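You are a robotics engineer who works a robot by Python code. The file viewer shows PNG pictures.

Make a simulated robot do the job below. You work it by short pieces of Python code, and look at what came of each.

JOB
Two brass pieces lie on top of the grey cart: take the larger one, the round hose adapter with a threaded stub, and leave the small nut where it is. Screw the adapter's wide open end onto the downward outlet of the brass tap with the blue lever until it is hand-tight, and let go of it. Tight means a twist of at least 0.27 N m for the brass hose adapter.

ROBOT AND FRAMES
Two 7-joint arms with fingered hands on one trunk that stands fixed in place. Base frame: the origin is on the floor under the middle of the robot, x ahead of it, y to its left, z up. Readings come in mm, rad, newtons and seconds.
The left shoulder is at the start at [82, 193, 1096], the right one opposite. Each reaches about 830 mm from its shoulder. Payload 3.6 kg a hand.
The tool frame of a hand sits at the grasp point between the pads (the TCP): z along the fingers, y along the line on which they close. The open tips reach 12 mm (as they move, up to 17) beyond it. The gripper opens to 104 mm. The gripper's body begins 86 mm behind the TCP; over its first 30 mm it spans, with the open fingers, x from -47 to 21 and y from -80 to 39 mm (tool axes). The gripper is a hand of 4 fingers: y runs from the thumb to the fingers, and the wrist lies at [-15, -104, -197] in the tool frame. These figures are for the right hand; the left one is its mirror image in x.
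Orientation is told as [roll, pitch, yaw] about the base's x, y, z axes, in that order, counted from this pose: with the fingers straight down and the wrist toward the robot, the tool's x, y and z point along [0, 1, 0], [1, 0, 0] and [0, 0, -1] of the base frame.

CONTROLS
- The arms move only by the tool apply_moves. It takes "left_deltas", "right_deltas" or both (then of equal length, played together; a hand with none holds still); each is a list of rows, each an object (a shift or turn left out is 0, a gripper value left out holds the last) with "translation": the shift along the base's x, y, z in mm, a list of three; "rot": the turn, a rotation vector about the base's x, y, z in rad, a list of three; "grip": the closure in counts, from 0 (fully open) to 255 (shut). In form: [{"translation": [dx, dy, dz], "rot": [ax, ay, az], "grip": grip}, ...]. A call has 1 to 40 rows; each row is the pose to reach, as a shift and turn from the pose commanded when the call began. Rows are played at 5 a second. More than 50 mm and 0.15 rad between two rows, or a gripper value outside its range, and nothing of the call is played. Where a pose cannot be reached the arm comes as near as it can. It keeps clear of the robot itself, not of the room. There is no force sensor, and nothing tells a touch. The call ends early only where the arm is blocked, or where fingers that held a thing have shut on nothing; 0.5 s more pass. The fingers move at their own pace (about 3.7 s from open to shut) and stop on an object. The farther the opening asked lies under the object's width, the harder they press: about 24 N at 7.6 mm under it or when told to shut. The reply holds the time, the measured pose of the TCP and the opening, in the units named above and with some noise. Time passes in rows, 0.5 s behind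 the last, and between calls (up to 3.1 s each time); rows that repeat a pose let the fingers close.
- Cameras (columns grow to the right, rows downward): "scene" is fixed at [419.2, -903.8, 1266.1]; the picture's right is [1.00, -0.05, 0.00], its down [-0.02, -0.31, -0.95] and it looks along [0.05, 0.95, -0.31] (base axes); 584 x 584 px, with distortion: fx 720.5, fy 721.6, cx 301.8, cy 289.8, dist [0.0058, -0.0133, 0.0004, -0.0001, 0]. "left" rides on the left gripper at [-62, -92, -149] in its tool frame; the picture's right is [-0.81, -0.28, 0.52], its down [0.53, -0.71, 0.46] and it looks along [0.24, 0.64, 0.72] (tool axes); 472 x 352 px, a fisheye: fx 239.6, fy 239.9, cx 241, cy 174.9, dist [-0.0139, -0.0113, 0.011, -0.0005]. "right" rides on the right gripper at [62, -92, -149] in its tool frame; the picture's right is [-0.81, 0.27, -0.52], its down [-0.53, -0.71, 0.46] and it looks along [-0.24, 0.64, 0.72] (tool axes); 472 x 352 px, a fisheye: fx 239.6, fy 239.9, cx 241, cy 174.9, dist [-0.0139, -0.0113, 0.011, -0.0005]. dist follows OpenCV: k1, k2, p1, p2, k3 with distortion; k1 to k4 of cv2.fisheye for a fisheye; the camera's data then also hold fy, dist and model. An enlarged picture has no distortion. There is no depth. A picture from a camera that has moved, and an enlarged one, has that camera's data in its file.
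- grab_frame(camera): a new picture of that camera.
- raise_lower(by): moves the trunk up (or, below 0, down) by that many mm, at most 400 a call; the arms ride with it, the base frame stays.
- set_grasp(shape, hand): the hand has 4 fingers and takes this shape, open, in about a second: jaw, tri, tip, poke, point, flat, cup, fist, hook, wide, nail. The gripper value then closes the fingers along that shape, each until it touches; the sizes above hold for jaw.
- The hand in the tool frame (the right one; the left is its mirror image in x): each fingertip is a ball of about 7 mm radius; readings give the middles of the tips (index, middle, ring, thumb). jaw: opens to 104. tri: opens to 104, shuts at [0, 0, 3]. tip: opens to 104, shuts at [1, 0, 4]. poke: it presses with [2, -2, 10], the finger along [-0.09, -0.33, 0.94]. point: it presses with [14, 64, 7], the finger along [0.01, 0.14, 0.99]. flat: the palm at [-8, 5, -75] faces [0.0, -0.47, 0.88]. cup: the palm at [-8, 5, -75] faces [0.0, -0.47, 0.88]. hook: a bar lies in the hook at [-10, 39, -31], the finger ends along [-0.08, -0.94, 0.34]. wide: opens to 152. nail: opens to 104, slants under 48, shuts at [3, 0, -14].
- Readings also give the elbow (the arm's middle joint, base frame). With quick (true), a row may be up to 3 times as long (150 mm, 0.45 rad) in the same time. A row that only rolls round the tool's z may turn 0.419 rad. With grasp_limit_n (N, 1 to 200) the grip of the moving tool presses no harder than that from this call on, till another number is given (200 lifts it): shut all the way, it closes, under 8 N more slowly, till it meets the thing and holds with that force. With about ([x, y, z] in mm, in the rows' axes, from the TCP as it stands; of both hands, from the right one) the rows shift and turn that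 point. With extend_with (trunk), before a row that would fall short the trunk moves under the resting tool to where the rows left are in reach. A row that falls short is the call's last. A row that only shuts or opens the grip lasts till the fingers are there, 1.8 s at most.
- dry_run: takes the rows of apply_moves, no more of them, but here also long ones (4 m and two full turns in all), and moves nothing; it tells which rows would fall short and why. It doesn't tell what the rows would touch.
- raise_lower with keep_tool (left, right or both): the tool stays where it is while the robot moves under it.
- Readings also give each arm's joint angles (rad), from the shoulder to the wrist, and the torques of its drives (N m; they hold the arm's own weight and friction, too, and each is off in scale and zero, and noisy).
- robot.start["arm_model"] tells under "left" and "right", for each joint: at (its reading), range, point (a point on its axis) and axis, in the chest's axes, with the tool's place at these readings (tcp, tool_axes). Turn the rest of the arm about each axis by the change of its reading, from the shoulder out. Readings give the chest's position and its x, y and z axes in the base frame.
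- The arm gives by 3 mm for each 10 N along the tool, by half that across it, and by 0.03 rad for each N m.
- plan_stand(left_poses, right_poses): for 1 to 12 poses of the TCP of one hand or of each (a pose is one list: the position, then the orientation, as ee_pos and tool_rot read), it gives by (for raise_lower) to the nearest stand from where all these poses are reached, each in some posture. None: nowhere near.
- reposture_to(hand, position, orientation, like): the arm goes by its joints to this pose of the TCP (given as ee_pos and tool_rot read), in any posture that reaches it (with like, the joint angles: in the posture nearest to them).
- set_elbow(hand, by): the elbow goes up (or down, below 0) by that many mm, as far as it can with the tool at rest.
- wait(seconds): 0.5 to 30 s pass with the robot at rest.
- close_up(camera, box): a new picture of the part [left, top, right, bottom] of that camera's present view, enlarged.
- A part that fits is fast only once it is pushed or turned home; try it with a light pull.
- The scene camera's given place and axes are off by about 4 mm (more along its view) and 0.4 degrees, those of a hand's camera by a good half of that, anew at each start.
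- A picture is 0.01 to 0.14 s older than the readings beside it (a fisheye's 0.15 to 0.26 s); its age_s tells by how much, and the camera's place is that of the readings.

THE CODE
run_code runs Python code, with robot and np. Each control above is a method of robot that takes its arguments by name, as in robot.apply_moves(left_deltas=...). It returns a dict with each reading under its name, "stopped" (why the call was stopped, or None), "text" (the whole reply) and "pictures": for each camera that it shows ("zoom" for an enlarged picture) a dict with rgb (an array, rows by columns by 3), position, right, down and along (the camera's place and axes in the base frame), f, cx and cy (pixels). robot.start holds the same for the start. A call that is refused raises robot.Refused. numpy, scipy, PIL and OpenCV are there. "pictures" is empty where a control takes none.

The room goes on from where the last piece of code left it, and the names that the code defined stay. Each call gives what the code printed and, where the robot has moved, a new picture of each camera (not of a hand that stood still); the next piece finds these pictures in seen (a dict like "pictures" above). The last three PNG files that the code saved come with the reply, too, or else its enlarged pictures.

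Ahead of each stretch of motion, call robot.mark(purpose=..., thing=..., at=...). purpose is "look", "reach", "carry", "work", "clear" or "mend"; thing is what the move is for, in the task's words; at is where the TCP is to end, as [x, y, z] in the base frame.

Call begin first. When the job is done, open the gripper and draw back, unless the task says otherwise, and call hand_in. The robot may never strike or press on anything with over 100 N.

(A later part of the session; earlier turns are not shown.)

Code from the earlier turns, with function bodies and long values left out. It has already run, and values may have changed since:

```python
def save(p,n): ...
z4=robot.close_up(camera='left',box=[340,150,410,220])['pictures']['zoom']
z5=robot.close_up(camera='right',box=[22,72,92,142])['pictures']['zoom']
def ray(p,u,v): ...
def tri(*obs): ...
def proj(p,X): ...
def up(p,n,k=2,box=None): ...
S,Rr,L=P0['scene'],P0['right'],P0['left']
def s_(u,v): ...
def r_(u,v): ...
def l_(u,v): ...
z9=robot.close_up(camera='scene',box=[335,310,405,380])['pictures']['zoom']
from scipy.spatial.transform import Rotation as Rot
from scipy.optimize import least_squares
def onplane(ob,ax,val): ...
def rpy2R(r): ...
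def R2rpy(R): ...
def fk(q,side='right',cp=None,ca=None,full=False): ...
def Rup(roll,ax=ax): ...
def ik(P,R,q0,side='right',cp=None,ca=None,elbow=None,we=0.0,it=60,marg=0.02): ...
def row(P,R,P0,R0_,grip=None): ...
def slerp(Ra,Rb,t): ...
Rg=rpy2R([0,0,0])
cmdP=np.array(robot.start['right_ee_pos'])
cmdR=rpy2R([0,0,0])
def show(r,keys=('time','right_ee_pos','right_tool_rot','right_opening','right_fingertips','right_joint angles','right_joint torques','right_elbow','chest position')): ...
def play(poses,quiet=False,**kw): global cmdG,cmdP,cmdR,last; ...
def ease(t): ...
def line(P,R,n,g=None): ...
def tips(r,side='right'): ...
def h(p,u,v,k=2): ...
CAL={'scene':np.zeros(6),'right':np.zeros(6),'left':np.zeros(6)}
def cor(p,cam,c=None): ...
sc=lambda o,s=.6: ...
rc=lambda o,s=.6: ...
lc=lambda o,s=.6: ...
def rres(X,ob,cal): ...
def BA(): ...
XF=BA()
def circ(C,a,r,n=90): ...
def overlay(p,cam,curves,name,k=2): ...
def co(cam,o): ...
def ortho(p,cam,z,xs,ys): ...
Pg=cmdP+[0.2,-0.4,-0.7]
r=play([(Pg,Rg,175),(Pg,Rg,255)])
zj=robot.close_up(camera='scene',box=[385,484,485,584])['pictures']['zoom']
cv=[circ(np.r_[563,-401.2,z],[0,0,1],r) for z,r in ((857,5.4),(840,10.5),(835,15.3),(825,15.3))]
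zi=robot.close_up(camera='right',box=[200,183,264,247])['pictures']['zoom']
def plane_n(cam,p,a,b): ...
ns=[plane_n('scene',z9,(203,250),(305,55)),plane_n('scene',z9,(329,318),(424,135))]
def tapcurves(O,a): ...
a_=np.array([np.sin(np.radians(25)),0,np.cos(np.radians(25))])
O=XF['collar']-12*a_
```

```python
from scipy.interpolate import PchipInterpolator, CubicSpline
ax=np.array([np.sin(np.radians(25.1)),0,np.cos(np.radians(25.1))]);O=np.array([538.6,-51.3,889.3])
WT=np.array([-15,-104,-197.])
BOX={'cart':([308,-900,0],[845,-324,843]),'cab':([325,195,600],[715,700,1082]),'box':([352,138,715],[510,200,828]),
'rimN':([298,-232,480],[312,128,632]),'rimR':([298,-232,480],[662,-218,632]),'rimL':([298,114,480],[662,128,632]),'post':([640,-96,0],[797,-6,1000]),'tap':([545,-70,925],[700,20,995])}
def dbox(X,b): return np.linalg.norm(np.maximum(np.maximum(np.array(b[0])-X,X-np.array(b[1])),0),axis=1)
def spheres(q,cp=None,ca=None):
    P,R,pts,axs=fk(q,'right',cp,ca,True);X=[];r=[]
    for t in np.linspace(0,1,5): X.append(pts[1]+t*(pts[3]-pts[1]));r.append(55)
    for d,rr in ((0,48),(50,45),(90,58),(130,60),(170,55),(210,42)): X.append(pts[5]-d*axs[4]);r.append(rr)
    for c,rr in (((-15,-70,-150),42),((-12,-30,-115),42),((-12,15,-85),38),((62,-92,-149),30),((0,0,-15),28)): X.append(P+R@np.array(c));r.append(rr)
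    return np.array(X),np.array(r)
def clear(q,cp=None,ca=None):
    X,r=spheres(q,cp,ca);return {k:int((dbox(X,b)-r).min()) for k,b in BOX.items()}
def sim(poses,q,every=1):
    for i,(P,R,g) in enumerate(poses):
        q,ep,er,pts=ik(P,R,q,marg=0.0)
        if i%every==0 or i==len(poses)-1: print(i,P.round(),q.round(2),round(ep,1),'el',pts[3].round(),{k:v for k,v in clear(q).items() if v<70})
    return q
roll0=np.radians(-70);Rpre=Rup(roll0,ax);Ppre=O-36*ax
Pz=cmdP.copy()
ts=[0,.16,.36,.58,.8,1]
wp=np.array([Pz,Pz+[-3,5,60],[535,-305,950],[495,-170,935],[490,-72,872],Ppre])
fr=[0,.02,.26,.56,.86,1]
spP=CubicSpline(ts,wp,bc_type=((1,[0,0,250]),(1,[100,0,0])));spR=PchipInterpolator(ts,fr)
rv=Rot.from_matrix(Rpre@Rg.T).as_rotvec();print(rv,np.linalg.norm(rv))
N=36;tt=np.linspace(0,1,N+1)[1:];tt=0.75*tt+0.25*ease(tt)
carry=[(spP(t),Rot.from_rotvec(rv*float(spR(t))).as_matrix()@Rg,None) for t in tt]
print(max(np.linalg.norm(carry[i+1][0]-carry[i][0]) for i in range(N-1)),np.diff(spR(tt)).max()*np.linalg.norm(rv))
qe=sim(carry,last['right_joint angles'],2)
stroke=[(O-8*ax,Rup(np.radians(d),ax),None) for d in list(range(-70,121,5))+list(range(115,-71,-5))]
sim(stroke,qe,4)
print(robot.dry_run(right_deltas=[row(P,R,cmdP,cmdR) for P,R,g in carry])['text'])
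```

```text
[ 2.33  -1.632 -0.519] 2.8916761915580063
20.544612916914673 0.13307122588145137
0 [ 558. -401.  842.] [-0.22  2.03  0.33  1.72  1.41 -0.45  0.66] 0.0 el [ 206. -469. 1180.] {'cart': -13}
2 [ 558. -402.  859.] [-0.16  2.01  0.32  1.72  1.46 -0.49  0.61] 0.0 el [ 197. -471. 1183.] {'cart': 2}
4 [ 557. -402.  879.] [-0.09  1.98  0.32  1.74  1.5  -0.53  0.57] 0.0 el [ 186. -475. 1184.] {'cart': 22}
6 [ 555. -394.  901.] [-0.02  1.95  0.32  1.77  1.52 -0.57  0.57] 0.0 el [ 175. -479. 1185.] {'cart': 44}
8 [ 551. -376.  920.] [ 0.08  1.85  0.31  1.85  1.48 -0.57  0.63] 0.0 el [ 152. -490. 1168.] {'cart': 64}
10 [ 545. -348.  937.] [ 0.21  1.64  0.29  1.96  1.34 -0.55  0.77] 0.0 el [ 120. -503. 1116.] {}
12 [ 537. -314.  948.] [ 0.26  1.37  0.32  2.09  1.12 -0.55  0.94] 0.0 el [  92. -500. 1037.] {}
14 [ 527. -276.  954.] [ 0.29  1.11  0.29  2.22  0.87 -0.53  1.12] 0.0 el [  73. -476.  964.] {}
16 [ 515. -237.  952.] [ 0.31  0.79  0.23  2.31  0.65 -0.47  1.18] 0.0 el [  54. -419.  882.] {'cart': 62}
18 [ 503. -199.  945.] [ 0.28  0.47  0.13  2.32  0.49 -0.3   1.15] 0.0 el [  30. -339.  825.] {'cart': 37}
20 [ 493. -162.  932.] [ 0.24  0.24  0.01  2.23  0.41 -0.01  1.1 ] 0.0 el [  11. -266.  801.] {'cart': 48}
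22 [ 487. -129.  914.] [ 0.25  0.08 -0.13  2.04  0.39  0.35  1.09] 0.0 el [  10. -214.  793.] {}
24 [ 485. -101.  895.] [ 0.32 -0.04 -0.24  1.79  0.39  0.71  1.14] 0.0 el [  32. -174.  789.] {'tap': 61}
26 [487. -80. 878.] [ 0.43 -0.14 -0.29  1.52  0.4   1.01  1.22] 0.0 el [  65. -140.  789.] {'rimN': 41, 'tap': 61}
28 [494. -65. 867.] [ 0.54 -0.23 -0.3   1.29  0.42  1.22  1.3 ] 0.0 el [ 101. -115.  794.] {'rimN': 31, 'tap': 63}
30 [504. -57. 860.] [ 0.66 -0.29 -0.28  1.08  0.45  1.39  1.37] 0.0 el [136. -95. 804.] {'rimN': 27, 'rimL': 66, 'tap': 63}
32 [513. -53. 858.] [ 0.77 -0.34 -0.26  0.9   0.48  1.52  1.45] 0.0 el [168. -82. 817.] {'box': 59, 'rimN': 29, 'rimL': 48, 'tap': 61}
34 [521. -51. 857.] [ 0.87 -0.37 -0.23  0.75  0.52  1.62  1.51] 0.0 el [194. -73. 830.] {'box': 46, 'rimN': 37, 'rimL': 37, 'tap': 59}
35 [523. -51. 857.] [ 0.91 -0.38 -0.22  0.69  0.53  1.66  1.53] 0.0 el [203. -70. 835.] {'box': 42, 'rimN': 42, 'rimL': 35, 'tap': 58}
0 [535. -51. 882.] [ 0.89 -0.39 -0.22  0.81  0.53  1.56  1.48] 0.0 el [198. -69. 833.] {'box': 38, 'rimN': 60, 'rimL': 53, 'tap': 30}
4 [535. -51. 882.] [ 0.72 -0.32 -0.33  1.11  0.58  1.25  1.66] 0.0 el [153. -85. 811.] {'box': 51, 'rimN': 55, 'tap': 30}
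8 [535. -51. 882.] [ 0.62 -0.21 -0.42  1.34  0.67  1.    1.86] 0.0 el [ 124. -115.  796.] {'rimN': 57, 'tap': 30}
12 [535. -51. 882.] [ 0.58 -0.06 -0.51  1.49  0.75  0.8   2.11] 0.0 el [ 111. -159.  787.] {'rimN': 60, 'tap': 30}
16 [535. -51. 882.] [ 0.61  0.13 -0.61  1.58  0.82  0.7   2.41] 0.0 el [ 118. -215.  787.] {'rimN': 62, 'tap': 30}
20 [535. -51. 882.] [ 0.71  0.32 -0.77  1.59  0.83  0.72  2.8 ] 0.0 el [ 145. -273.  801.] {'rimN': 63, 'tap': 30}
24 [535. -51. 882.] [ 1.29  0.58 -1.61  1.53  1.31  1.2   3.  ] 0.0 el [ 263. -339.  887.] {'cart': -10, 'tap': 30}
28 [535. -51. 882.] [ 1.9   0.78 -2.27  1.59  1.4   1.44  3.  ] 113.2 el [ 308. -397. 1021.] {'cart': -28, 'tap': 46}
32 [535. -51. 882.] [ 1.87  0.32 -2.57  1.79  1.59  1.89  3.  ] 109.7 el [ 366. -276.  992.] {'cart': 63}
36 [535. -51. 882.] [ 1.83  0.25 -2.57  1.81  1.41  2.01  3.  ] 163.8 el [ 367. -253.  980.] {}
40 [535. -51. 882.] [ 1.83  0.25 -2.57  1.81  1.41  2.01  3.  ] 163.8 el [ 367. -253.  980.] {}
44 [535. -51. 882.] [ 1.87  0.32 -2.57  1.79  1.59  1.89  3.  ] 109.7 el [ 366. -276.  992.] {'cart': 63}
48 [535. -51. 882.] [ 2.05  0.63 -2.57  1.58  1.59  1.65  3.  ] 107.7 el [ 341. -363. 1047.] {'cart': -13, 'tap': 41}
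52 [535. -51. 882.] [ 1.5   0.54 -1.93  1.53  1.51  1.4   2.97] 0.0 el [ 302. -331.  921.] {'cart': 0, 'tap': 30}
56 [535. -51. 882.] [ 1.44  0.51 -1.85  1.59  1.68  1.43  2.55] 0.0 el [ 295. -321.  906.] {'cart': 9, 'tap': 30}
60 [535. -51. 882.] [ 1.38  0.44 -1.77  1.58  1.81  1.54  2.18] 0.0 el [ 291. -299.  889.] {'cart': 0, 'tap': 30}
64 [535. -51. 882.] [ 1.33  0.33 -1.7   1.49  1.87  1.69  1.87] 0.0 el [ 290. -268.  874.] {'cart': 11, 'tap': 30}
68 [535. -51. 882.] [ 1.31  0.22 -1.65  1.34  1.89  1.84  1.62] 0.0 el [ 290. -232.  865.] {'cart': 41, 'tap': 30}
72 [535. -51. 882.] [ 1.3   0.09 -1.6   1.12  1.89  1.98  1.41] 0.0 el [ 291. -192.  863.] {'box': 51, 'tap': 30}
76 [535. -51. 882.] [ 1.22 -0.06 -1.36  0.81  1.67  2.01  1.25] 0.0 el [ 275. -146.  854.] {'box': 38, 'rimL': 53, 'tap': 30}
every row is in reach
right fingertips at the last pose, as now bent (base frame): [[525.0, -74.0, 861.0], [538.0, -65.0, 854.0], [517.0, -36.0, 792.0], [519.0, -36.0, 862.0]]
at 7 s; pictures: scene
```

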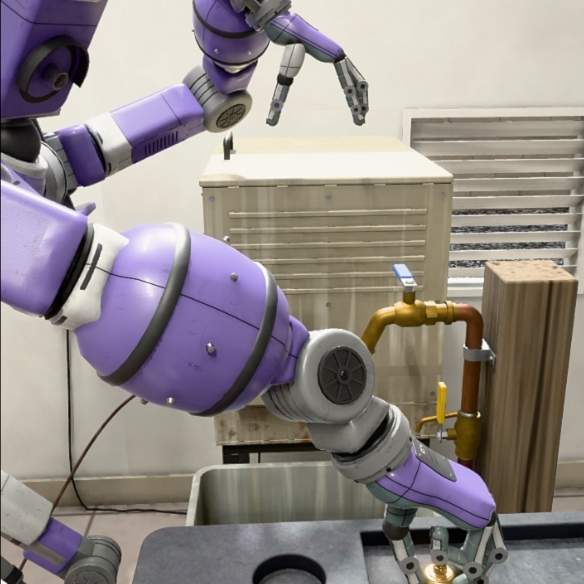

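```python
import time
q_g=ik(cmdP,cmdR,last['right_joint angles'])[0]
q_l=ik(cmdP+[0,0,45],cmdR,q_g)[0]
roll0=np.radians(-65);Rpre=Rup(roll0,ax);Ppre=O-36*ax
q_p,ep,er,pts=ik(Ppre,Rpre,[1.05,-0.15,-.8,.8,-2.,-1.8,-1.84]);print(q_p,ep,pts[3])
NK=13
def cost(x):
    Q=np.vstack([q_l,x.reshape(-1,7),q_p]);F=[fk(q) for q in Q];P=np.array([f[0] for f in F])
    W=np.array([Rot.from_matrix(F[i+1][1]@F[i][1].T).as_rotvec() for i in range(len(F)-1)])
    Pe=np.vstack([cmdP,P])
    r=[np.diff(Q,axis=0).ravel()*.7,np.diff(Q,2,axis=0).ravel()*1.5,np.diff(P,axis=0).ravel()/90,np.diff(Pe,2,axis=0).ravel()/40,W.ravel()*1.2]
    r.append(np.maximum(Q[:,5]+0.6,0)[1:]*8)
    for q in Q[2:-1]:
        X,rr=spheres(q);r.append(np.array([max(0,55-(dbox(X,b)-rr).min()) for b in BOX.values()])/25)
        r.append([max(0,45-(np.linalg.norm(X-(O+10*ax),axis=1)-rr).min())/15])
    return np.concatenate(r)
t0=time.time()
s=least_squares(cost,np.linspace(q_l,q_p,NK)[1:-1].ravel(),max_nfev=12);print(time.time()-t0,s.cost)
Q=np.vstack([q_g,q_l,s.x.reshape(-1,7),q_p])
for q in Q:
    P,R,pts,_=fk(q,full=True);print(q.round(2),P.round(),R[:,2].round(2),pts[3].round(),{k:v for k,v in clear(q).items() if v<70})
```

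```text
[ 0.981 -0.159 -0.848  0.79  -1.991 -1.766 -1.744] 0.020783959285461492 [ 221.303 -121.808  825.193]
3.536555051803589 3.03639307279672
[-0.24  2.03  0.33  1.71  1.39 -0.44  0.68] [ 558. -401.  837.] [ 0. -0. -1.] [ 208. -468. 1178.] {'cart': -19}
[-0.09  2.02  0.31  1.73  1.52 -0.54  0.56] [ 558. -401.  882.] [ 0. -0. -1.] [ 193. -470. 1192.] {'cart': 25}
[ 0.06  1.82  0.32  1.92  1.18 -0.6   0.43] [ 548. -393.  907.] [ 0.19 -0.17 -0.97] [ 149. -493. 1158.] {'cart': 50}
[ 0.2   1.6   0.27  2.11  0.86 -0.68  0.26] [ 536. -377.  919.] [ 0.4  -0.31 -0.86] [ 115. -504. 1102.] {'cart': 61}
[ 0.33  1.36  0.17  2.29  0.54 -0.81  0.05] [ 525. -355.  922.] [ 0.57 -0.45 -0.69] [  96. -498. 1030.] {'cart': 61}
[ 0.43  1.11  0.02  2.42  0.21 -0.95 -0.19] [ 515. -330.  919.] [ 0.67 -0.57 -0.48] [  92. -473.  957.] {'cart': 55}
[ 0.5   0.87 -0.17  2.47 -0.12 -1.09 -0.46] [ 507. -301.  913.] [ 0.69 -0.67 -0.27] [  96. -429.  892.] {'cart': 52}
[ 0.55  0.66 -0.38  2.45 -0.46 -1.19 -0.73] [ 502. -271.  904.] [ 0.66 -0.75 -0.06] [ 105. -375.  843.] {'cart': 52}
[ 0.62  0.48 -0.57  2.33 -0.8  -1.29 -0.98] [ 501. -239.  895.] [ 0.6  -0.79  0.15] [ 119. -322.  814.] {}
[ 0.68  0.33 -0.73  2.11 -1.1  -1.39 -1.17] [ 503. -206.  885.] [ 0.52 -0.77  0.38] [ 137. -275.  800.] {}
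[ 0.75  0.2  -0.82  1.83 -1.37 -1.48 -1.34] [ 506. -171.  876.] [ 0.45 -0.65  0.61] [ 156. -233.  795.] {}
[ 0.82  0.09 -0.87  1.5  -1.6  -1.57 -1.48] [ 511. -134.  868.] [ 0.41 -0.46  0.79] [ 176. -197.  798.] {}
[ 0.89 -0.03 -0.88  1.15 -1.81 -1.67 -1.61] [516. -94. 861.] [ 0.4  -0.22  0.89] [ 198. -162.  807.] {'box': 54, 'rimN': 54, 'tap': 59}
[ 0.98 -0.16 -0.85  0.79 -1.99 -1.77 -1.74] [523. -51. 857.] [0.42 0.   0.91] [ 221. -122.  825.] {'box': 43, 'rimN': 42, 'rimL': 39, 'tap': 58}
at 7 s; pictures: none, as the robot has not moved
```

```python
sq=CubicSpline(np.r_[0,1.5+np.arange(len(Q)-1)],Q,bc_type='natural');TT=1.5+len(Q)-2
N=32;tt=np.linspace(0,1,N+1)[1:];tt=(0.7*tt+0.3*ease(tt))*TT
carry=[fk(sq(t))+(None,) for t in tt]
def orth(M): U,_,Vt=np.linalg.svd(M);return U@Vt
carry=[(P,orth(R),None) for P,R,g in carry];carry[-1]=(Ppre,Rpre,None)
print(max(np.linalg.norm(carry[i+1][0]-carry[i][0]) for i in range(N-1)),max(Rot.from_matrix(carry[i+1][1]@carry[i][1].T).magnitude() for i in range(N-1)))
qe=sim(carry,last['right_joint angles'],2)
stroke=[(O-8*ax,Rup(np.radians(d),ax),None) for d in list(range(-65,121,5))+list(range(115,-71,-5))]
sim(stroke,qe,4)
w=carry[1::2]+stroke[::4]
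print(len(w),robot.dry_run(right_deltas=[row(P,R,cmdP,cmdR) for P,R,g in w])['text'])
```

```text
16.398507395441897 0.17757675424082375
0 [ 560. -402.  846.] [-0.22  2.04  0.33  1.7   1.45 -0.47  0.66] 0.0 el [ 208. -467. 1182.] {'cart': -9}
2 [ 562. -402.  867.] [-0.17  2.04  0.34  1.69  1.53 -0.53  0.61] 0.0 el [ 203. -467. 1189.] {'cart': 11}
4 [ 556. -400.  888.] [-0.06  1.99  0.31  1.77  1.46 -0.55  0.53] 0.0 el [ 184. -475. 1189.] {'cart': 31}
6 [ 548. -392.  909.] [ 0.13  1.87  0.22  1.93  1.16 -0.54  0.47] 0.0 el [ 150. -489. 1172.] {'cart': 52}
8 [ 537. -378.  919.] [ 0.35  1.67  0.09  2.1   0.86 -0.62  0.34] 0.0 el [ 118. -503. 1122.] {'cart': 61}
10 [ 526. -359.  922.] [ 0.16  1.48  0.29  2.26  0.54 -0.74  0.2 ] 0.0 el [ 100. -504. 1066.] {'cart': 61}
12 [ 517. -335.  920.] [ 0.13  1.8   0.03  2.39 -0.08 -0.85  0.73] 0.0 el [ 139. -497. 1148.] {'cart': 56}
14 [ 509. -308.  914.] [-0.32  2.    0.31  2.47 -0.27 -1.24  0.75] 0.0 el [ 207. -473. 1161.] {'cart': 52}
16 [ 503. -279.  907.] [-0.59  2.29  0.44  2.46 -0.21 -1.64  0.68] 0.0 el [ 292. -418. 1158.] {'cart': 58}
18 [ 501. -249.  898.] [-0.77  2.56  0.57  2.37 -0.02 -1.93  0.53] 0.0 el [ 351. -350. 1134.] {}
20 [ 502. -218.  889.] [-1.05  2.57  0.86  2.19 -0.07 -2.01  0.04] 18.7 el [ 355. -344. 1065.] {}
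22 [ 505. -186.  880.] [-1.15  2.57  0.96  2.07 -0.14 -2.01 -0.35] 50.1 el [ 352. -342. 1038.] {}
24 [ 508. -155.  872.] [-1.15  2.57  0.94  2.01 -0.21 -2.01 -0.67] 88.7 el [ 351. -343. 1038.] {}
26 [ 512. -124.  866.] [-1.15  2.57  0.9   1.96 -0.34 -2.01 -1.  ] 121.2 el [ 351. -343. 1037.] {}
28 [516. -94. 861.] [-1.15  2.57  0.87  1.91 -0.51 -2.01 -1.36] 143.5 el [ 350. -344. 1036.] {'cart': 67}
30 [522. -65. 858.] [-1.15  2.57  0.85  1.89 -0.67 -2.01 -1.68] 157.1 el [ 350. -344. 1036.] {'cart': 62}
31 [523. -51. 857.] [-1.15  2.57  0.84  1.88 -0.75 -2.01 -1.83] 161.7 el [ 350. -344. 1036.] {'cart': 60, 'tap': 64}
0 [535. -51. 882.] [-1.15  2.57  0.89  1.87 -0.76 -2.01 -1.87] 150.4 el [ 351. -344. 1037.] {'cart': 67, 'tap': 60}
4 [535. -51. 882.] [-1.15  2.57  0.84  1.97 -0.75 -2.01 -1.59] 135.7 el [ 350. -344. 1036.] {'cart': 67, 'tap': 57}
8 [535. -51. 882.] [-1.15  2.57  0.78  2.04 -0.79 -2.01 -1.33] 125.7 el [ 349. -345. 1035.] {'cart': 64, 'tap': 57}
12 [535. -51. 882.] [-1.15  2.57  0.7   2.09 -0.9  -2.01 -1.07] 123.0 el [ 348. -347. 1033.] {'cart': 54, 'tap': 64}
16 [535. -51. 882.] [-1.15  2.57  0.73  1.96 -1.01 -1.69 -0.75] 74.3 el [ 348. -346. 1034.] {'cart': 49, 'tap': 10}
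20 [535. -51. 882.] [-1.15  2.57  0.69  1.9  -1.19 -1.61 -0.42] 60.4 el [ 348. -347. 1033.] {'cart': 37, 'tap': 2}
24 [535. -51. 882.] [-1.15  2.57  0.66  1.81 -1.39 -1.58 -0.07] 54.0 el [ 347. -348. 1033.] {'cart': 24, 'tap': 1}
28 [535. -51. 882.] [-1.15  2.57  0.64  1.71 -1.58 -1.6   0.28] 56.2 el [ 347. -348. 1032.] {'cart': 14, 'tap': 2}
32 [535. -51. 882.] [-1.15  2.57  0.64  1.62 -1.75 -1.68  0.62] 66.7 el [ 347. -348. 1032.] {'cart': 8, 'tap': 8}
36 [535. -51. 882.] [-1.15  2.57  0.65  1.55 -1.88 -1.79  0.94] 83.8 el [ 347. -348. 1033.] {'cart': 4, 'tap': 19}
40 [535. -51. 882.] [-1.15  2.57  0.65  1.58 -1.82 -1.73  0.78] 74.5 el [ 347. -348. 1032.] {'cart': 6, 'tap': 13}
44 [535. -51. 882.] [-1.15  2.57  0.64  1.66 -1.67 -1.63  0.46] 60.5 el [ 347. -348. 1032.] {'cart': 10, 'tap': 4}
48 [535. -51. 882.] [-1.15  2.57  0.65  1.76 -1.49 -1.58  0.11] 54.0 el [ 347. -348. 1032.] {'cart': 19, 'tap': 1}
52 [535. -51. 882.] [-1.15  2.57  0.67  1.85 -1.28 -1.59 -0.25] 56.1 el [ 347. -347. 1033.] {'cart': 31, 'tap': 1}
56 [535. -51. 882.] [-1.15  2.57  0.71  1.93 -1.09 -1.64 -0.59] 66.5 el [ 348. -347. 1033.] {'cart': 43, 'tap': 5}
60 [535. -51. 882.] [-1.15  2.57  0.75  1.99 -0.94 -1.74 -0.9 ] 83.5 el [ 349. -346. 1034.] {'cart': 54, 'tap': 17}
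64 [535. -51. 882.] [-1.15  2.57  0.79  2.01 -0.82 -1.87 -1.18] 105.2 el [ 349. -345. 1035.] {'cart': 62, 'tap': 35}
68 [535. -51. 882.] [-1.15  2.57  0.81  2.01 -0.76 -2.   -1.46] 129.3 el [ 350. -345. 1035.] {'cart': 66, 'tap': 55}
72 [535. -51. 882.] [-1.15  2.57  0.86  1.92 -0.75 -2.01 -1.73] 142.7 el [ 350. -344. 1036.] {'cart': 68, 'tap': 59}
75 [535. -51. 882.] [-1.15  2.57  0.89  1.85 -0.78 -2.01 -1.95] 154.4 el [ 351. -343. 1037.] {'cart': 67, 'tap': 61}
35 every row is in reach
right fingertips at the last pose, as now bent (base frame): [[542.0, -74.0, 884.0], [553.0, -61.0, 878.0], [524.0, -32.0, 819.0], [527.0, -38.0, 889.0]]
at 7 s; pictures: scene
```

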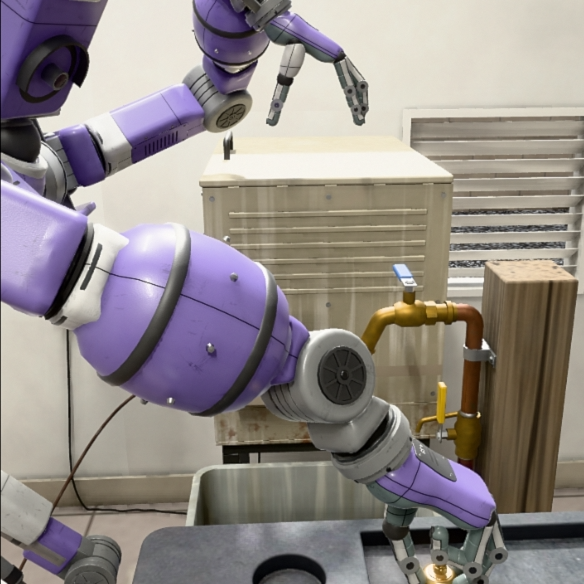

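```python
def jac(q):
    p,r,pts,axs=fk(q,full=True);return np.r_[np.cross(axs,p-pts).T/300,axs.T]
def nullv(q):
    J=jac(q);n=np.array([(-1)**i*np.linalg.det(np.delete(J,i,1)) for i in range(7)]);m=np.linalg.norm(n);return n/m,m
def cost2(x):
    global q_p
    q_p=x[-7:];Q=np.vstack([q_l,x.reshape(-1,7)])
    P,R=fk(q_p);r=[cost(x[:-7]),(P-Ppre)/2,Rot.from_matrix(R@Rpre.T).as_rotvec()*100]
    for i in range(len(Q)-1):
        n,m=nullv((Q[i]+Q[i+1])/2);r.append([12*n@(Q[i+1]-Q[i]),3*max(0,0.7-m)])
    return np.concatenate(r)
t0=time.time();s2=least_squares(cost2,Q[2:].ravel(),max_nfev=40);print(time.time()-t0,s2.cost)
Q2=np.vstack([q_g,q_l,s2.x.reshape(-1,7)])
for q in Q2:
    P,R,pts,_=fk(q,full=True);print(q.round(2),P.round(),R[:,2].round(2),pts[3].round(),round(nullv(q)[1],2),{k:v for k,v in clear(q).items() if v<70})
sq=CubicSpline(np.r_[0,1.5+np.arange(len(Q2)-1)],Q2,bc_type='natural');TT=1.5+len(Q2)-2
N=40;tt=np.linspace(0,1,N+1)[1:];tt=(0.85*tt+0.15*ease(tt))*TT
carry=[(P,orth(R),None) for P,R in [fk(sq(t)) for t in tt]];carry[-1]=(Ppre,Rpre,None)
print(max(np.linalg.norm(carry[i+1][0]-carry[i][0]) for i in range(N-1)),max(Rot.from_matrix(carry[i+1][1]@carry[i][1].T).magnitude() for i in range(N-1)))
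qe=sim(carry,last['right_joint angles'],3)
sim(stroke,qe,5);
```

```text
10.790294170379639 5.155938925126701
[-0.24  2.03  0.33  1.71  1.39 -0.44  0.68] [ 558. -401.  837.] [ 0. -0. -1.] [ 208. -468. 1178.] 0.47 {'cart': -19}
[-0.09  2.02  0.31  1.73  1.52 -0.54  0.56] [ 558. -401.  882.] [ 0. -0. -1.] [ 193. -470. 1192.] 0.56 {'cart': 25}
[ 0.04  1.9   0.28  1.94  1.03 -0.6   0.72] [ 555. -393.  906.] [ 0.18 -0.19 -0.97] [ 162. -485. 1177.] 0.46 {'cart': 49}
[ 0.15  1.42  0.31  2.14  0.53 -0.62  0.7 ] [ 544. -379.  918.] [ 0.51 -0.16 -0.85] [  93. -502. 1052.] 0.25 {'cart': 59}
[ 0.21  0.97  0.25  2.28 -0.01 -0.6   0.64] [ 530. -359.  920.] [ 0.73 -0.25 -0.63] [  48. -454.  928.] 0.61 {'cart': 58}
[ 0.25  0.72  0.1   2.36 -0.45 -0.63  0.49] [ 515. -333.  918.] [ 0.78 -0.45 -0.44] [  36. -400.  867.] 0.7 {'cart': 53}
[ 0.3   0.57 -0.11  2.37 -0.81 -0.73  0.28] [ 504. -304.  913.] [ 0.72 -0.64 -0.26] [  40. -358.  834.] 0.71 {'cart': 51}
[ 0.38  0.46 -0.32  2.3  -1.11 -0.86  0.02] [ 500. -274.  905.] [ 0.61 -0.79 -0.05] [  56. -322.  813.] 0.86 {'cart': 59}
[ 0.47  0.33 -0.48  2.16 -1.35 -0.98 -0.28] [ 500. -243.  896.] [ 0.48 -0.86  0.18] [  78. -281.  797.] 1.18 {}
[ 0.56  0.2  -0.58  1.96 -1.55 -1.11 -0.59] [ 502. -210.  887.] [ 0.36 -0.83  0.42] [ 102. -238.  788.] 1.61 {'tap': 68}
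[ 0.63  0.07 -0.63  1.71 -1.74 -1.24 -0.88] [ 505. -175.  878.] [ 0.28 -0.71  0.65] [ 125. -197.  787.] 2.01 {}
[ 0.71 -0.05 -0.64  1.43 -1.91 -1.38 -1.15] [ 510. -138.  870.] [ 0.27 -0.51  0.82] [ 149. -160.  793.] 2.18 {}
[ 0.8  -0.15 -0.63  1.12 -2.06 -1.52 -1.42] [516. -97. 863.] [ 0.33 -0.26  0.91] [ 176. -130.  804.] 2.0 {'box': 53, 'rimN': 52, 'tap': 58}
[ 0.92 -0.23 -0.63  0.79 -2.21 -1.68 -1.69] [523. -51. 857.] [ 0.42 -0.    0.91] [ 206. -106.  823.] 1.44 {'box': 43, 'rimN': 39, 'rimL': 39, 'tap': 58}
13.948397212008304 0.1564270594364387
0 [ 559. -403.  846.] [-0.22  2.03  0.33  1.7   1.46 -0.46  0.63] 0.0 el [ 206. -468. 1181.] {'cart': -10}
3 [ 560. -403.  874.] [-0.14  2.01  0.34  1.7   1.56 -0.53  0.55] 0.0 el [ 196. -471. 1187.] {'cart': 17}
6 [ 556. -397.  899.] [ 0.01  1.99  0.26  1.86  1.21 -0.56  0.69] 0.0 el [ 179. -474. 1196.] {'cart': 42}
9 [ 548. -383.  915.] [ 0.22  1.6   0.2   2.08  0.68 -0.62  0.73] 0.0 el [ 115. -504. 1102.] {'cart': 57}
12 [ 534. -365.  920.] [ 0.23  1.02  0.28  2.25  0.19 -0.61  0.56] 0.0 el [  56. -463.  941.] {'cart': 59}
15 [ 518. -338.  919.] [ 0.25  0.7   0.16  2.35 -0.31 -0.6   0.42] 0.0 el [  36. -396.  864.] {'cart': 53}
18 [ 505. -307.  913.] [ 0.29  0.5  -0.04  2.37 -0.73 -0.66  0.21] 0.0 el [  34. -342.  826.] {'cart': 51}
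21 [ 500. -275.  905.] [ 0.35  0.37 -0.25  2.31 -1.1  -0.77 -0.03] 0.0 el [  47. -300.  805.] {'cart': 59}
24 [ 500. -241.  896.] [ 0.44  0.25 -0.43  2.15 -1.39 -0.91 -0.32] 0.0 el [  69. -259.  791.] {}
27 [ 502. -206.  886.] [ 0.53  0.12 -0.53  1.93 -1.62 -1.05 -0.62] 0.0 el [  93. -216.  785.] {'tap': 68}
30 [ 506. -169.  877.] [ 0.61 -0.   -0.57  1.67 -1.83 -1.19 -0.9 ] 0.0 el [ 118. -176.  786.] {}
33 [ 511. -131.  869.] [ 0.69 -0.11 -0.57  1.38 -2.   -1.34 -1.17] 0.0 el [ 144. -142.  794.] {'rimN': 69, 'tap': 67}
36 [517. -92. 862.] [ 0.79 -0.2  -0.55  1.09 -2.16 -1.5  -1.42] 0.0 el [ 172. -117.  806.] {'box': 51, 'rimN': 50, 'rimL': 69, 'tap': 57}
39 [523. -51. 857.] [ 0.9  -0.26 -0.54  0.79 -2.3  -1.65 -1.67] 0.0 el [201. -98. 823.] {'box': 43, 'rimN': 38, 'rimL': 39, 'tap': 58}
0 [535. -51. 882.] [ 0.89 -0.25 -0.53  0.9  -2.3  -1.57 -1.74] 0.0 el [ 201. -102.  821.] {'box': 40, 'rimN': 57, 'rimL': 58, 'tap': 30}
5 [535. -51. 882.] [ 0.75 -0.11 -0.63  1.23 -2.2  -1.26 -1.53] 0.0 el [ 161. -140.  798.] {'box': 62, 'rimN': 54, 'tap': 30}
10 [535. -51. 882.] [ 0.7   0.06 -0.72  1.46 -2.08 -1.01 -1.27] 0.0 el [ 144. -192.  790.] {'rimN': 59, 'tap': 30}
15 [535. -51. 882.] [ 0.73  0.26 -0.83  1.58 -2.03 -0.86 -0.88] 0.0 el [ 151. -253.  797.] {'rimN': 64, 'tap': 30}
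20 [535. -51. 882.] [ 0.86  0.45 -1.    1.59 -2.1  -0.86 -0.35] 0.0 el [ 181. -307.  822.] {'cart': 51, 'tap': 30}
25 [535. -51. 882.] [ 1.04  0.55 -1.21  1.48 -2.26 -1.01  0.24] 0.0 el [ 219. -332.  852.] {'cart': 6, 'tap': 30}
30 [535. -51. 882.] [ 1.19  0.52 -1.37  1.26 -2.41 -1.28  0.77] 0.0 el [ 253. -323.  869.] {'cart': -10, 'rimR': 55, 'tap': 30}
35 [535. -51. 882.] [ 1.29  0.38 -1.46  0.94 -2.49 -1.64  1.23] 0.0 el [ 283. -282.  873.] {'cart': 2, 'rimR': 40, 'post': 59, 'tap': 30}
40 [535. -51. 882.] [ 1.28  0.42 -1.44  1.02 -2.48 -1.57  1.14] 0.0 el [ 277. -293.  873.] {'cart': -2, 'rimR': 42, 'post': 66, 'tap': 30}
45 [535. -51. 882.] [ 1.17  0.53 -1.34  1.31 -2.39 -1.22  0.67] 0.0 el [ 247. -327.  867.] {'cart': -11, 'rimR': 60, 'tap': 30}
50 [535. -51. 882.] [ 1.01  0.54 -1.17  1.51 -2.23 -0.97  0.12] 0.0 el [ 211. -330.  846.] {'cart': 14, 'tap': 30}
55 [535. -51. 882.] [ 0.83  0.42 -0.96  1.59 -2.08 -0.85 -0.46] 0.0 el [ 173. -297.  816.] {'cart': 62, 'rimN': 69, 'tap': 30}
60 [535. -51. 882.] [ 0.72  0.22 -0.8   1.56 -2.04 -0.88 -0.97] 0.0 el [ 147. -240.  794.] {'rimN': 63, 'tap': 30}
65 [535. -51. 882.] [ 0.7   0.02 -0.7   1.42 -2.11 -1.05 -1.33] 0.0 el [ 145. -180.  790.] {'rimN': 58, 'tap': 30}
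70 [535. -51. 882.] [ 0.77 -0.15 -0.61  1.18 -2.23 -1.31 -1.58] 0.0 el [ 167. -131.  802.] {'box': 56, 'rimN': 53, 'tap': 30}
75 [535. -51. 882.] [ 0.93 -0.27 -0.5   0.81 -2.33 -1.64 -1.77] 0.0 el [211. -95. 829.] {'box': 38, 'rimN': 60, 'rimL': 53, 'tap': 30}
at 7 s; pictures: none, as the robot has not moved
```

```python
def seg(t0,t1,n,w=.3):
    u=np.linspace(0,1,n+1)[1:];u=(1-w)*u+w*ease(u)
    return [(P,orth(R),None) for P,R in [fk(sq(t0+(t1-t0)*x)) for x in u]]
c1=seg(0,8.5,29,.2);c2=seg(8.5,TT,19,.3);c2[-1]=(Ppre,Rpre,None)
for i in range(4): c1[i]=(np.r_[cmdP[:2],c1[i][0][2]],cmdR,None)
allc=c1+c2
print([round(Rot.from_matrix(allc[i+1][1]@allc[i][1].T).magnitude(),3) for i in range(len(allc)-1)])
w=allc[1::2]+stroke[:38:4]
d=robot.dry_run(right_deltas=[row(P,R,cmdP,cmdR) for P,R,g in w])['text'];print(d)
if d.startswith('every row'):
    robot.mark(purpose='carry',thing='brass hose adapter',at=[float(x) for x in O-8*ax])
    r=play(c1);RM=r
    print(clear(r['right_joint angles'],r['chest position'],r['chest axes']))
    u,v=proj(cor(S,'scene'),np.array(r['right_ee_pos']))[0]
    zm=robot.close_up(camera='scene',box=[u-35,v-35,u+35,v+35])['pictures']['zoom'];up(zm,'a.png',2)
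    zn=robot.close_up(camera='right',box=[200,183,264,247])['pictures']['zoom'];up(zn,'b.png',2)
```

```text
[0.0, 0.0, 0.0, 0.032, 0.054, 0.085, 0.1, 0.103, 0.103, 0.111, 0.117, 0.117, 0.111, 0.102, 0.095, 0.095, 0.098, 0.098, 0.098, 0.099, 0.101, 0.104, 0.105, 0.105, 0.104, 0.103, 0.101, 0.098, 0.082, 0.092, 0.102, 0.111, 0.119, 0.126, 0.131, 0.136, 0.138, 0.139, 0.139, 0.137, 0.134, 0.13, 0.125, 0.118, 0.11, 0.1, 0.089]
every row is in reach
right fingertips at the last pose, as now bent (base frame): [[537.0, -29.0, 886.0], [523.0, -39.0, 892.0], [492.0, -68.0, 835.0], [544.0, -67.0, 881.0]]
stopped: None
   time 13.8
   right_ee_pos [501.0, -244.2, 895.8]
   right_tool_rot [-1.747, -0.107, 0.53]
   right_opening 23.7
   right_fingertips [[8.6, 20.9, 3.9], [-9.3, 17.9, 3.2], [-25.6, -3.8, -66.0], [0.1, -16.8, 1.5]]
   right_joint angles [0.463, 0.304, -0.456, 2.166, -1.342, -0.951, -0.304]
   right_joint torques [5.63, 0.95, 1.68, 6.06, -0.81, 0.44, 0.11]
   right_elbow [73.4, -275.1, 792.2]
   chest position [65.9, -0.0, 1108.2]
  err pos [ 1.415 -0.91  -0.257] rot [0.002 0.004 0.   ]
{'cart': 78, 'cab': 272, 'box': 221, 'rimN': 146, 'rimR': 146, 'rimL': 287, 'post': 143, 'tap': 83}
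at 14 s; pictures: scene, right, a.png, b.png
```

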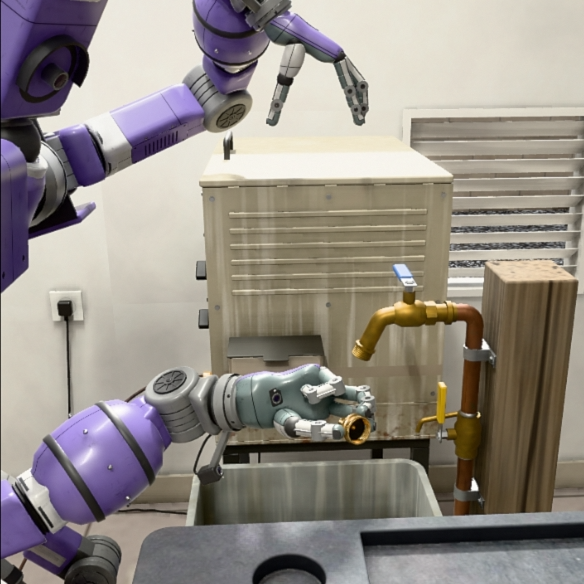

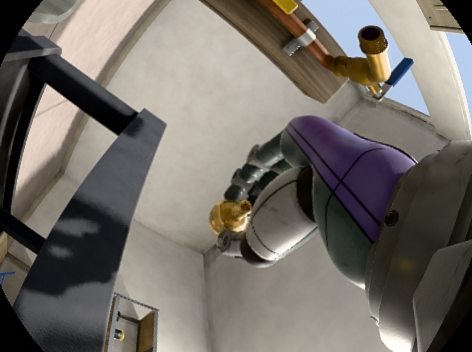

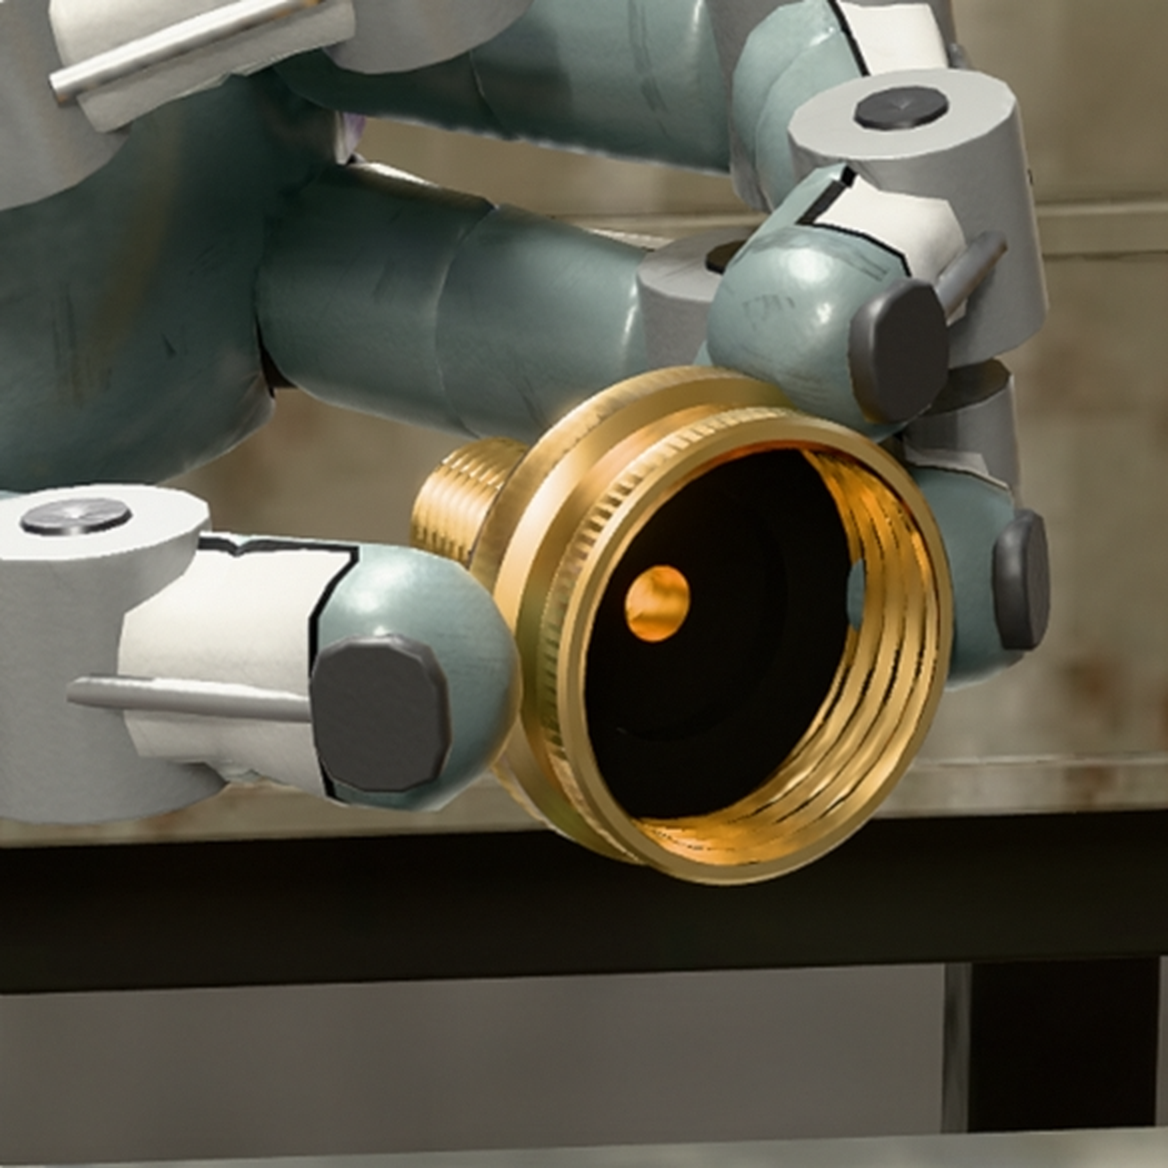

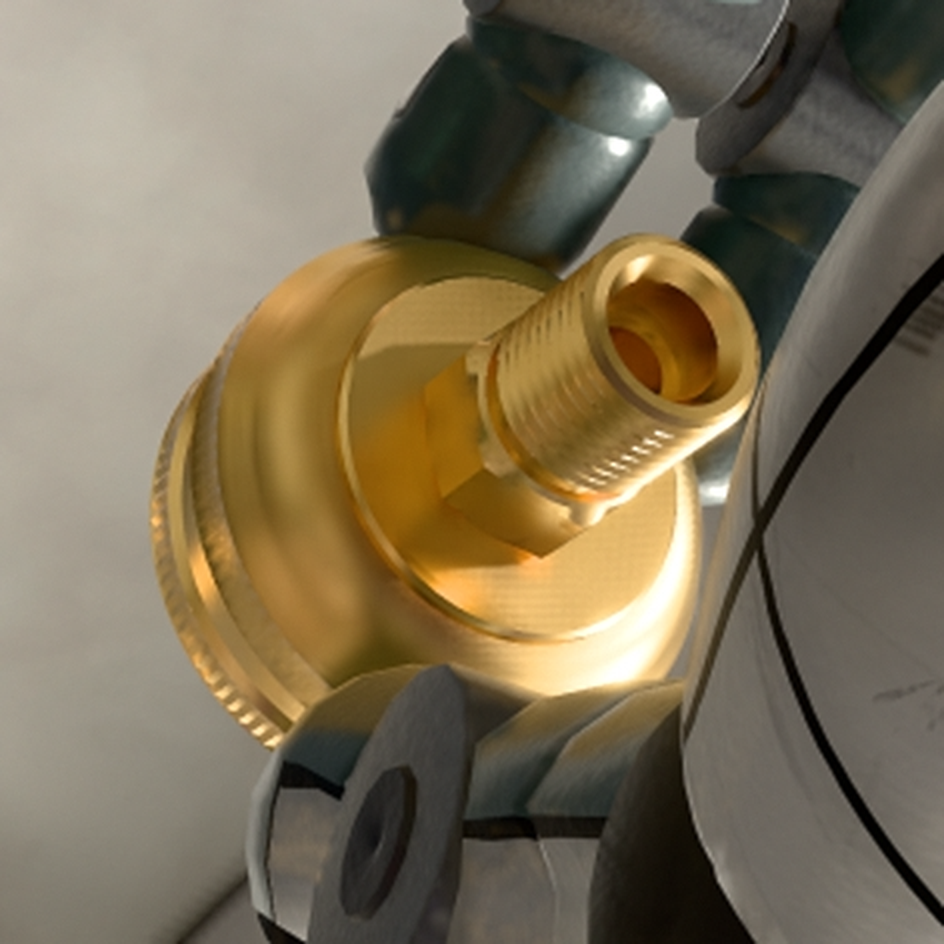

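```python
zo=robot.close_up(camera='right',box=[345,15,415,95])['pictures']['zoom']
def pose(r): return np.array(r['right_ee_pos']),rpy2R(r['right_tool_rot'])
def circ_res(C,a,rad,cam,p,pts,k=2):
    q=cor(p,cam);uv=proj(q,circ(C,a,rad,361));pts=(np.array(pts,float)+.5)/k-.5
    out=[];scale=np.linalg.norm(C-q['position'])/q['f']
    for x in pts:
        i=np.argmin(np.linalg.norm(uv[:-1]-x,axis=1));t=uv[i+1]-uv[(i-1)%360];t/=np.linalg.norm(t);d=x-uv[i];out.append((t[0]*d[1]-t[1]*d[0])*scale)
    return np.array(out)
def unit(x): return np.array(x,float)/np.linalg.norm(x)
mouth_in=[(585,690),(600,600),(640,520),(700,468),(760,445),(820,445),(880,480),(925,550),(938,620),(925,700),(880,785),(800,850),(720,866),(650,835),(605,770)]
plate_pts=[(338,420),(350,350),(400,293),(470,277),(540,290),(380,555),(450,618),(540,641),(620,615),(665,550),(674,490)]
def fa(x):
    P,R=pose(RM);M=P+R@x[:3];a=R@unit([x[3],x[4],1])
    return np.r_[circ_res(M,a,x[5],'scene',zm,mouth_in),circ_res(M-15*a,a,x[6],'right',zn,plate_pts),rres(M-32*a,rc(h(zn,675,327),.5),CAL)]
s=least_squares(fa,[0,1,10,0,0,13,10.5],x_scale=[1,1,1,.05,.05,1,1]);print(s.x,s.fun.round(2))
mt,at=s.x[:3],unit([s.x[3],s.x[4],1])
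def adcurves(M,a): return [circ(M,a,13.2),circ(M-1.5*a,a,15.2),circ(M-9*a,a,15.2),circ(M-15*a,a,10.5),circ(M-32*a,a,5.2)]
P,R=pose(RM);overlay(zm,'scene',adcurves(P+R@mt,R@at),'a.png');overlay(zn,'right',adcurves(P+R@mt,R@at),'b.png')
def tapcurves(O,a): return [circ(O,a,12.2),circ(O+12.3*a,a,12.2),circ(O+12.3*a,a,14.2),circ(O+15.3*a,a,14.2),circ(O+40*a,a,11.2)]
overlay(zo,'right',tapcurves(O,ax),'c.png')
```

```text
[ 2.304  3.55  13.255 -0.004 -0.045 13.02  10.618] [-0.14 -0.13  0.13  0.08  0.03  0.04 -0.22 -0.2  -0.05  0.01  0.13  0.26
  0.35  0.02 -0.32  0.22  0.14  0.14  0.19 -0.1  -0.14 -0.15  0.01 -0.04
 -0.12 -0.21 -0.05  0.12  0.16]
at 14 s; pictures: a.png, b.png, c.png
```

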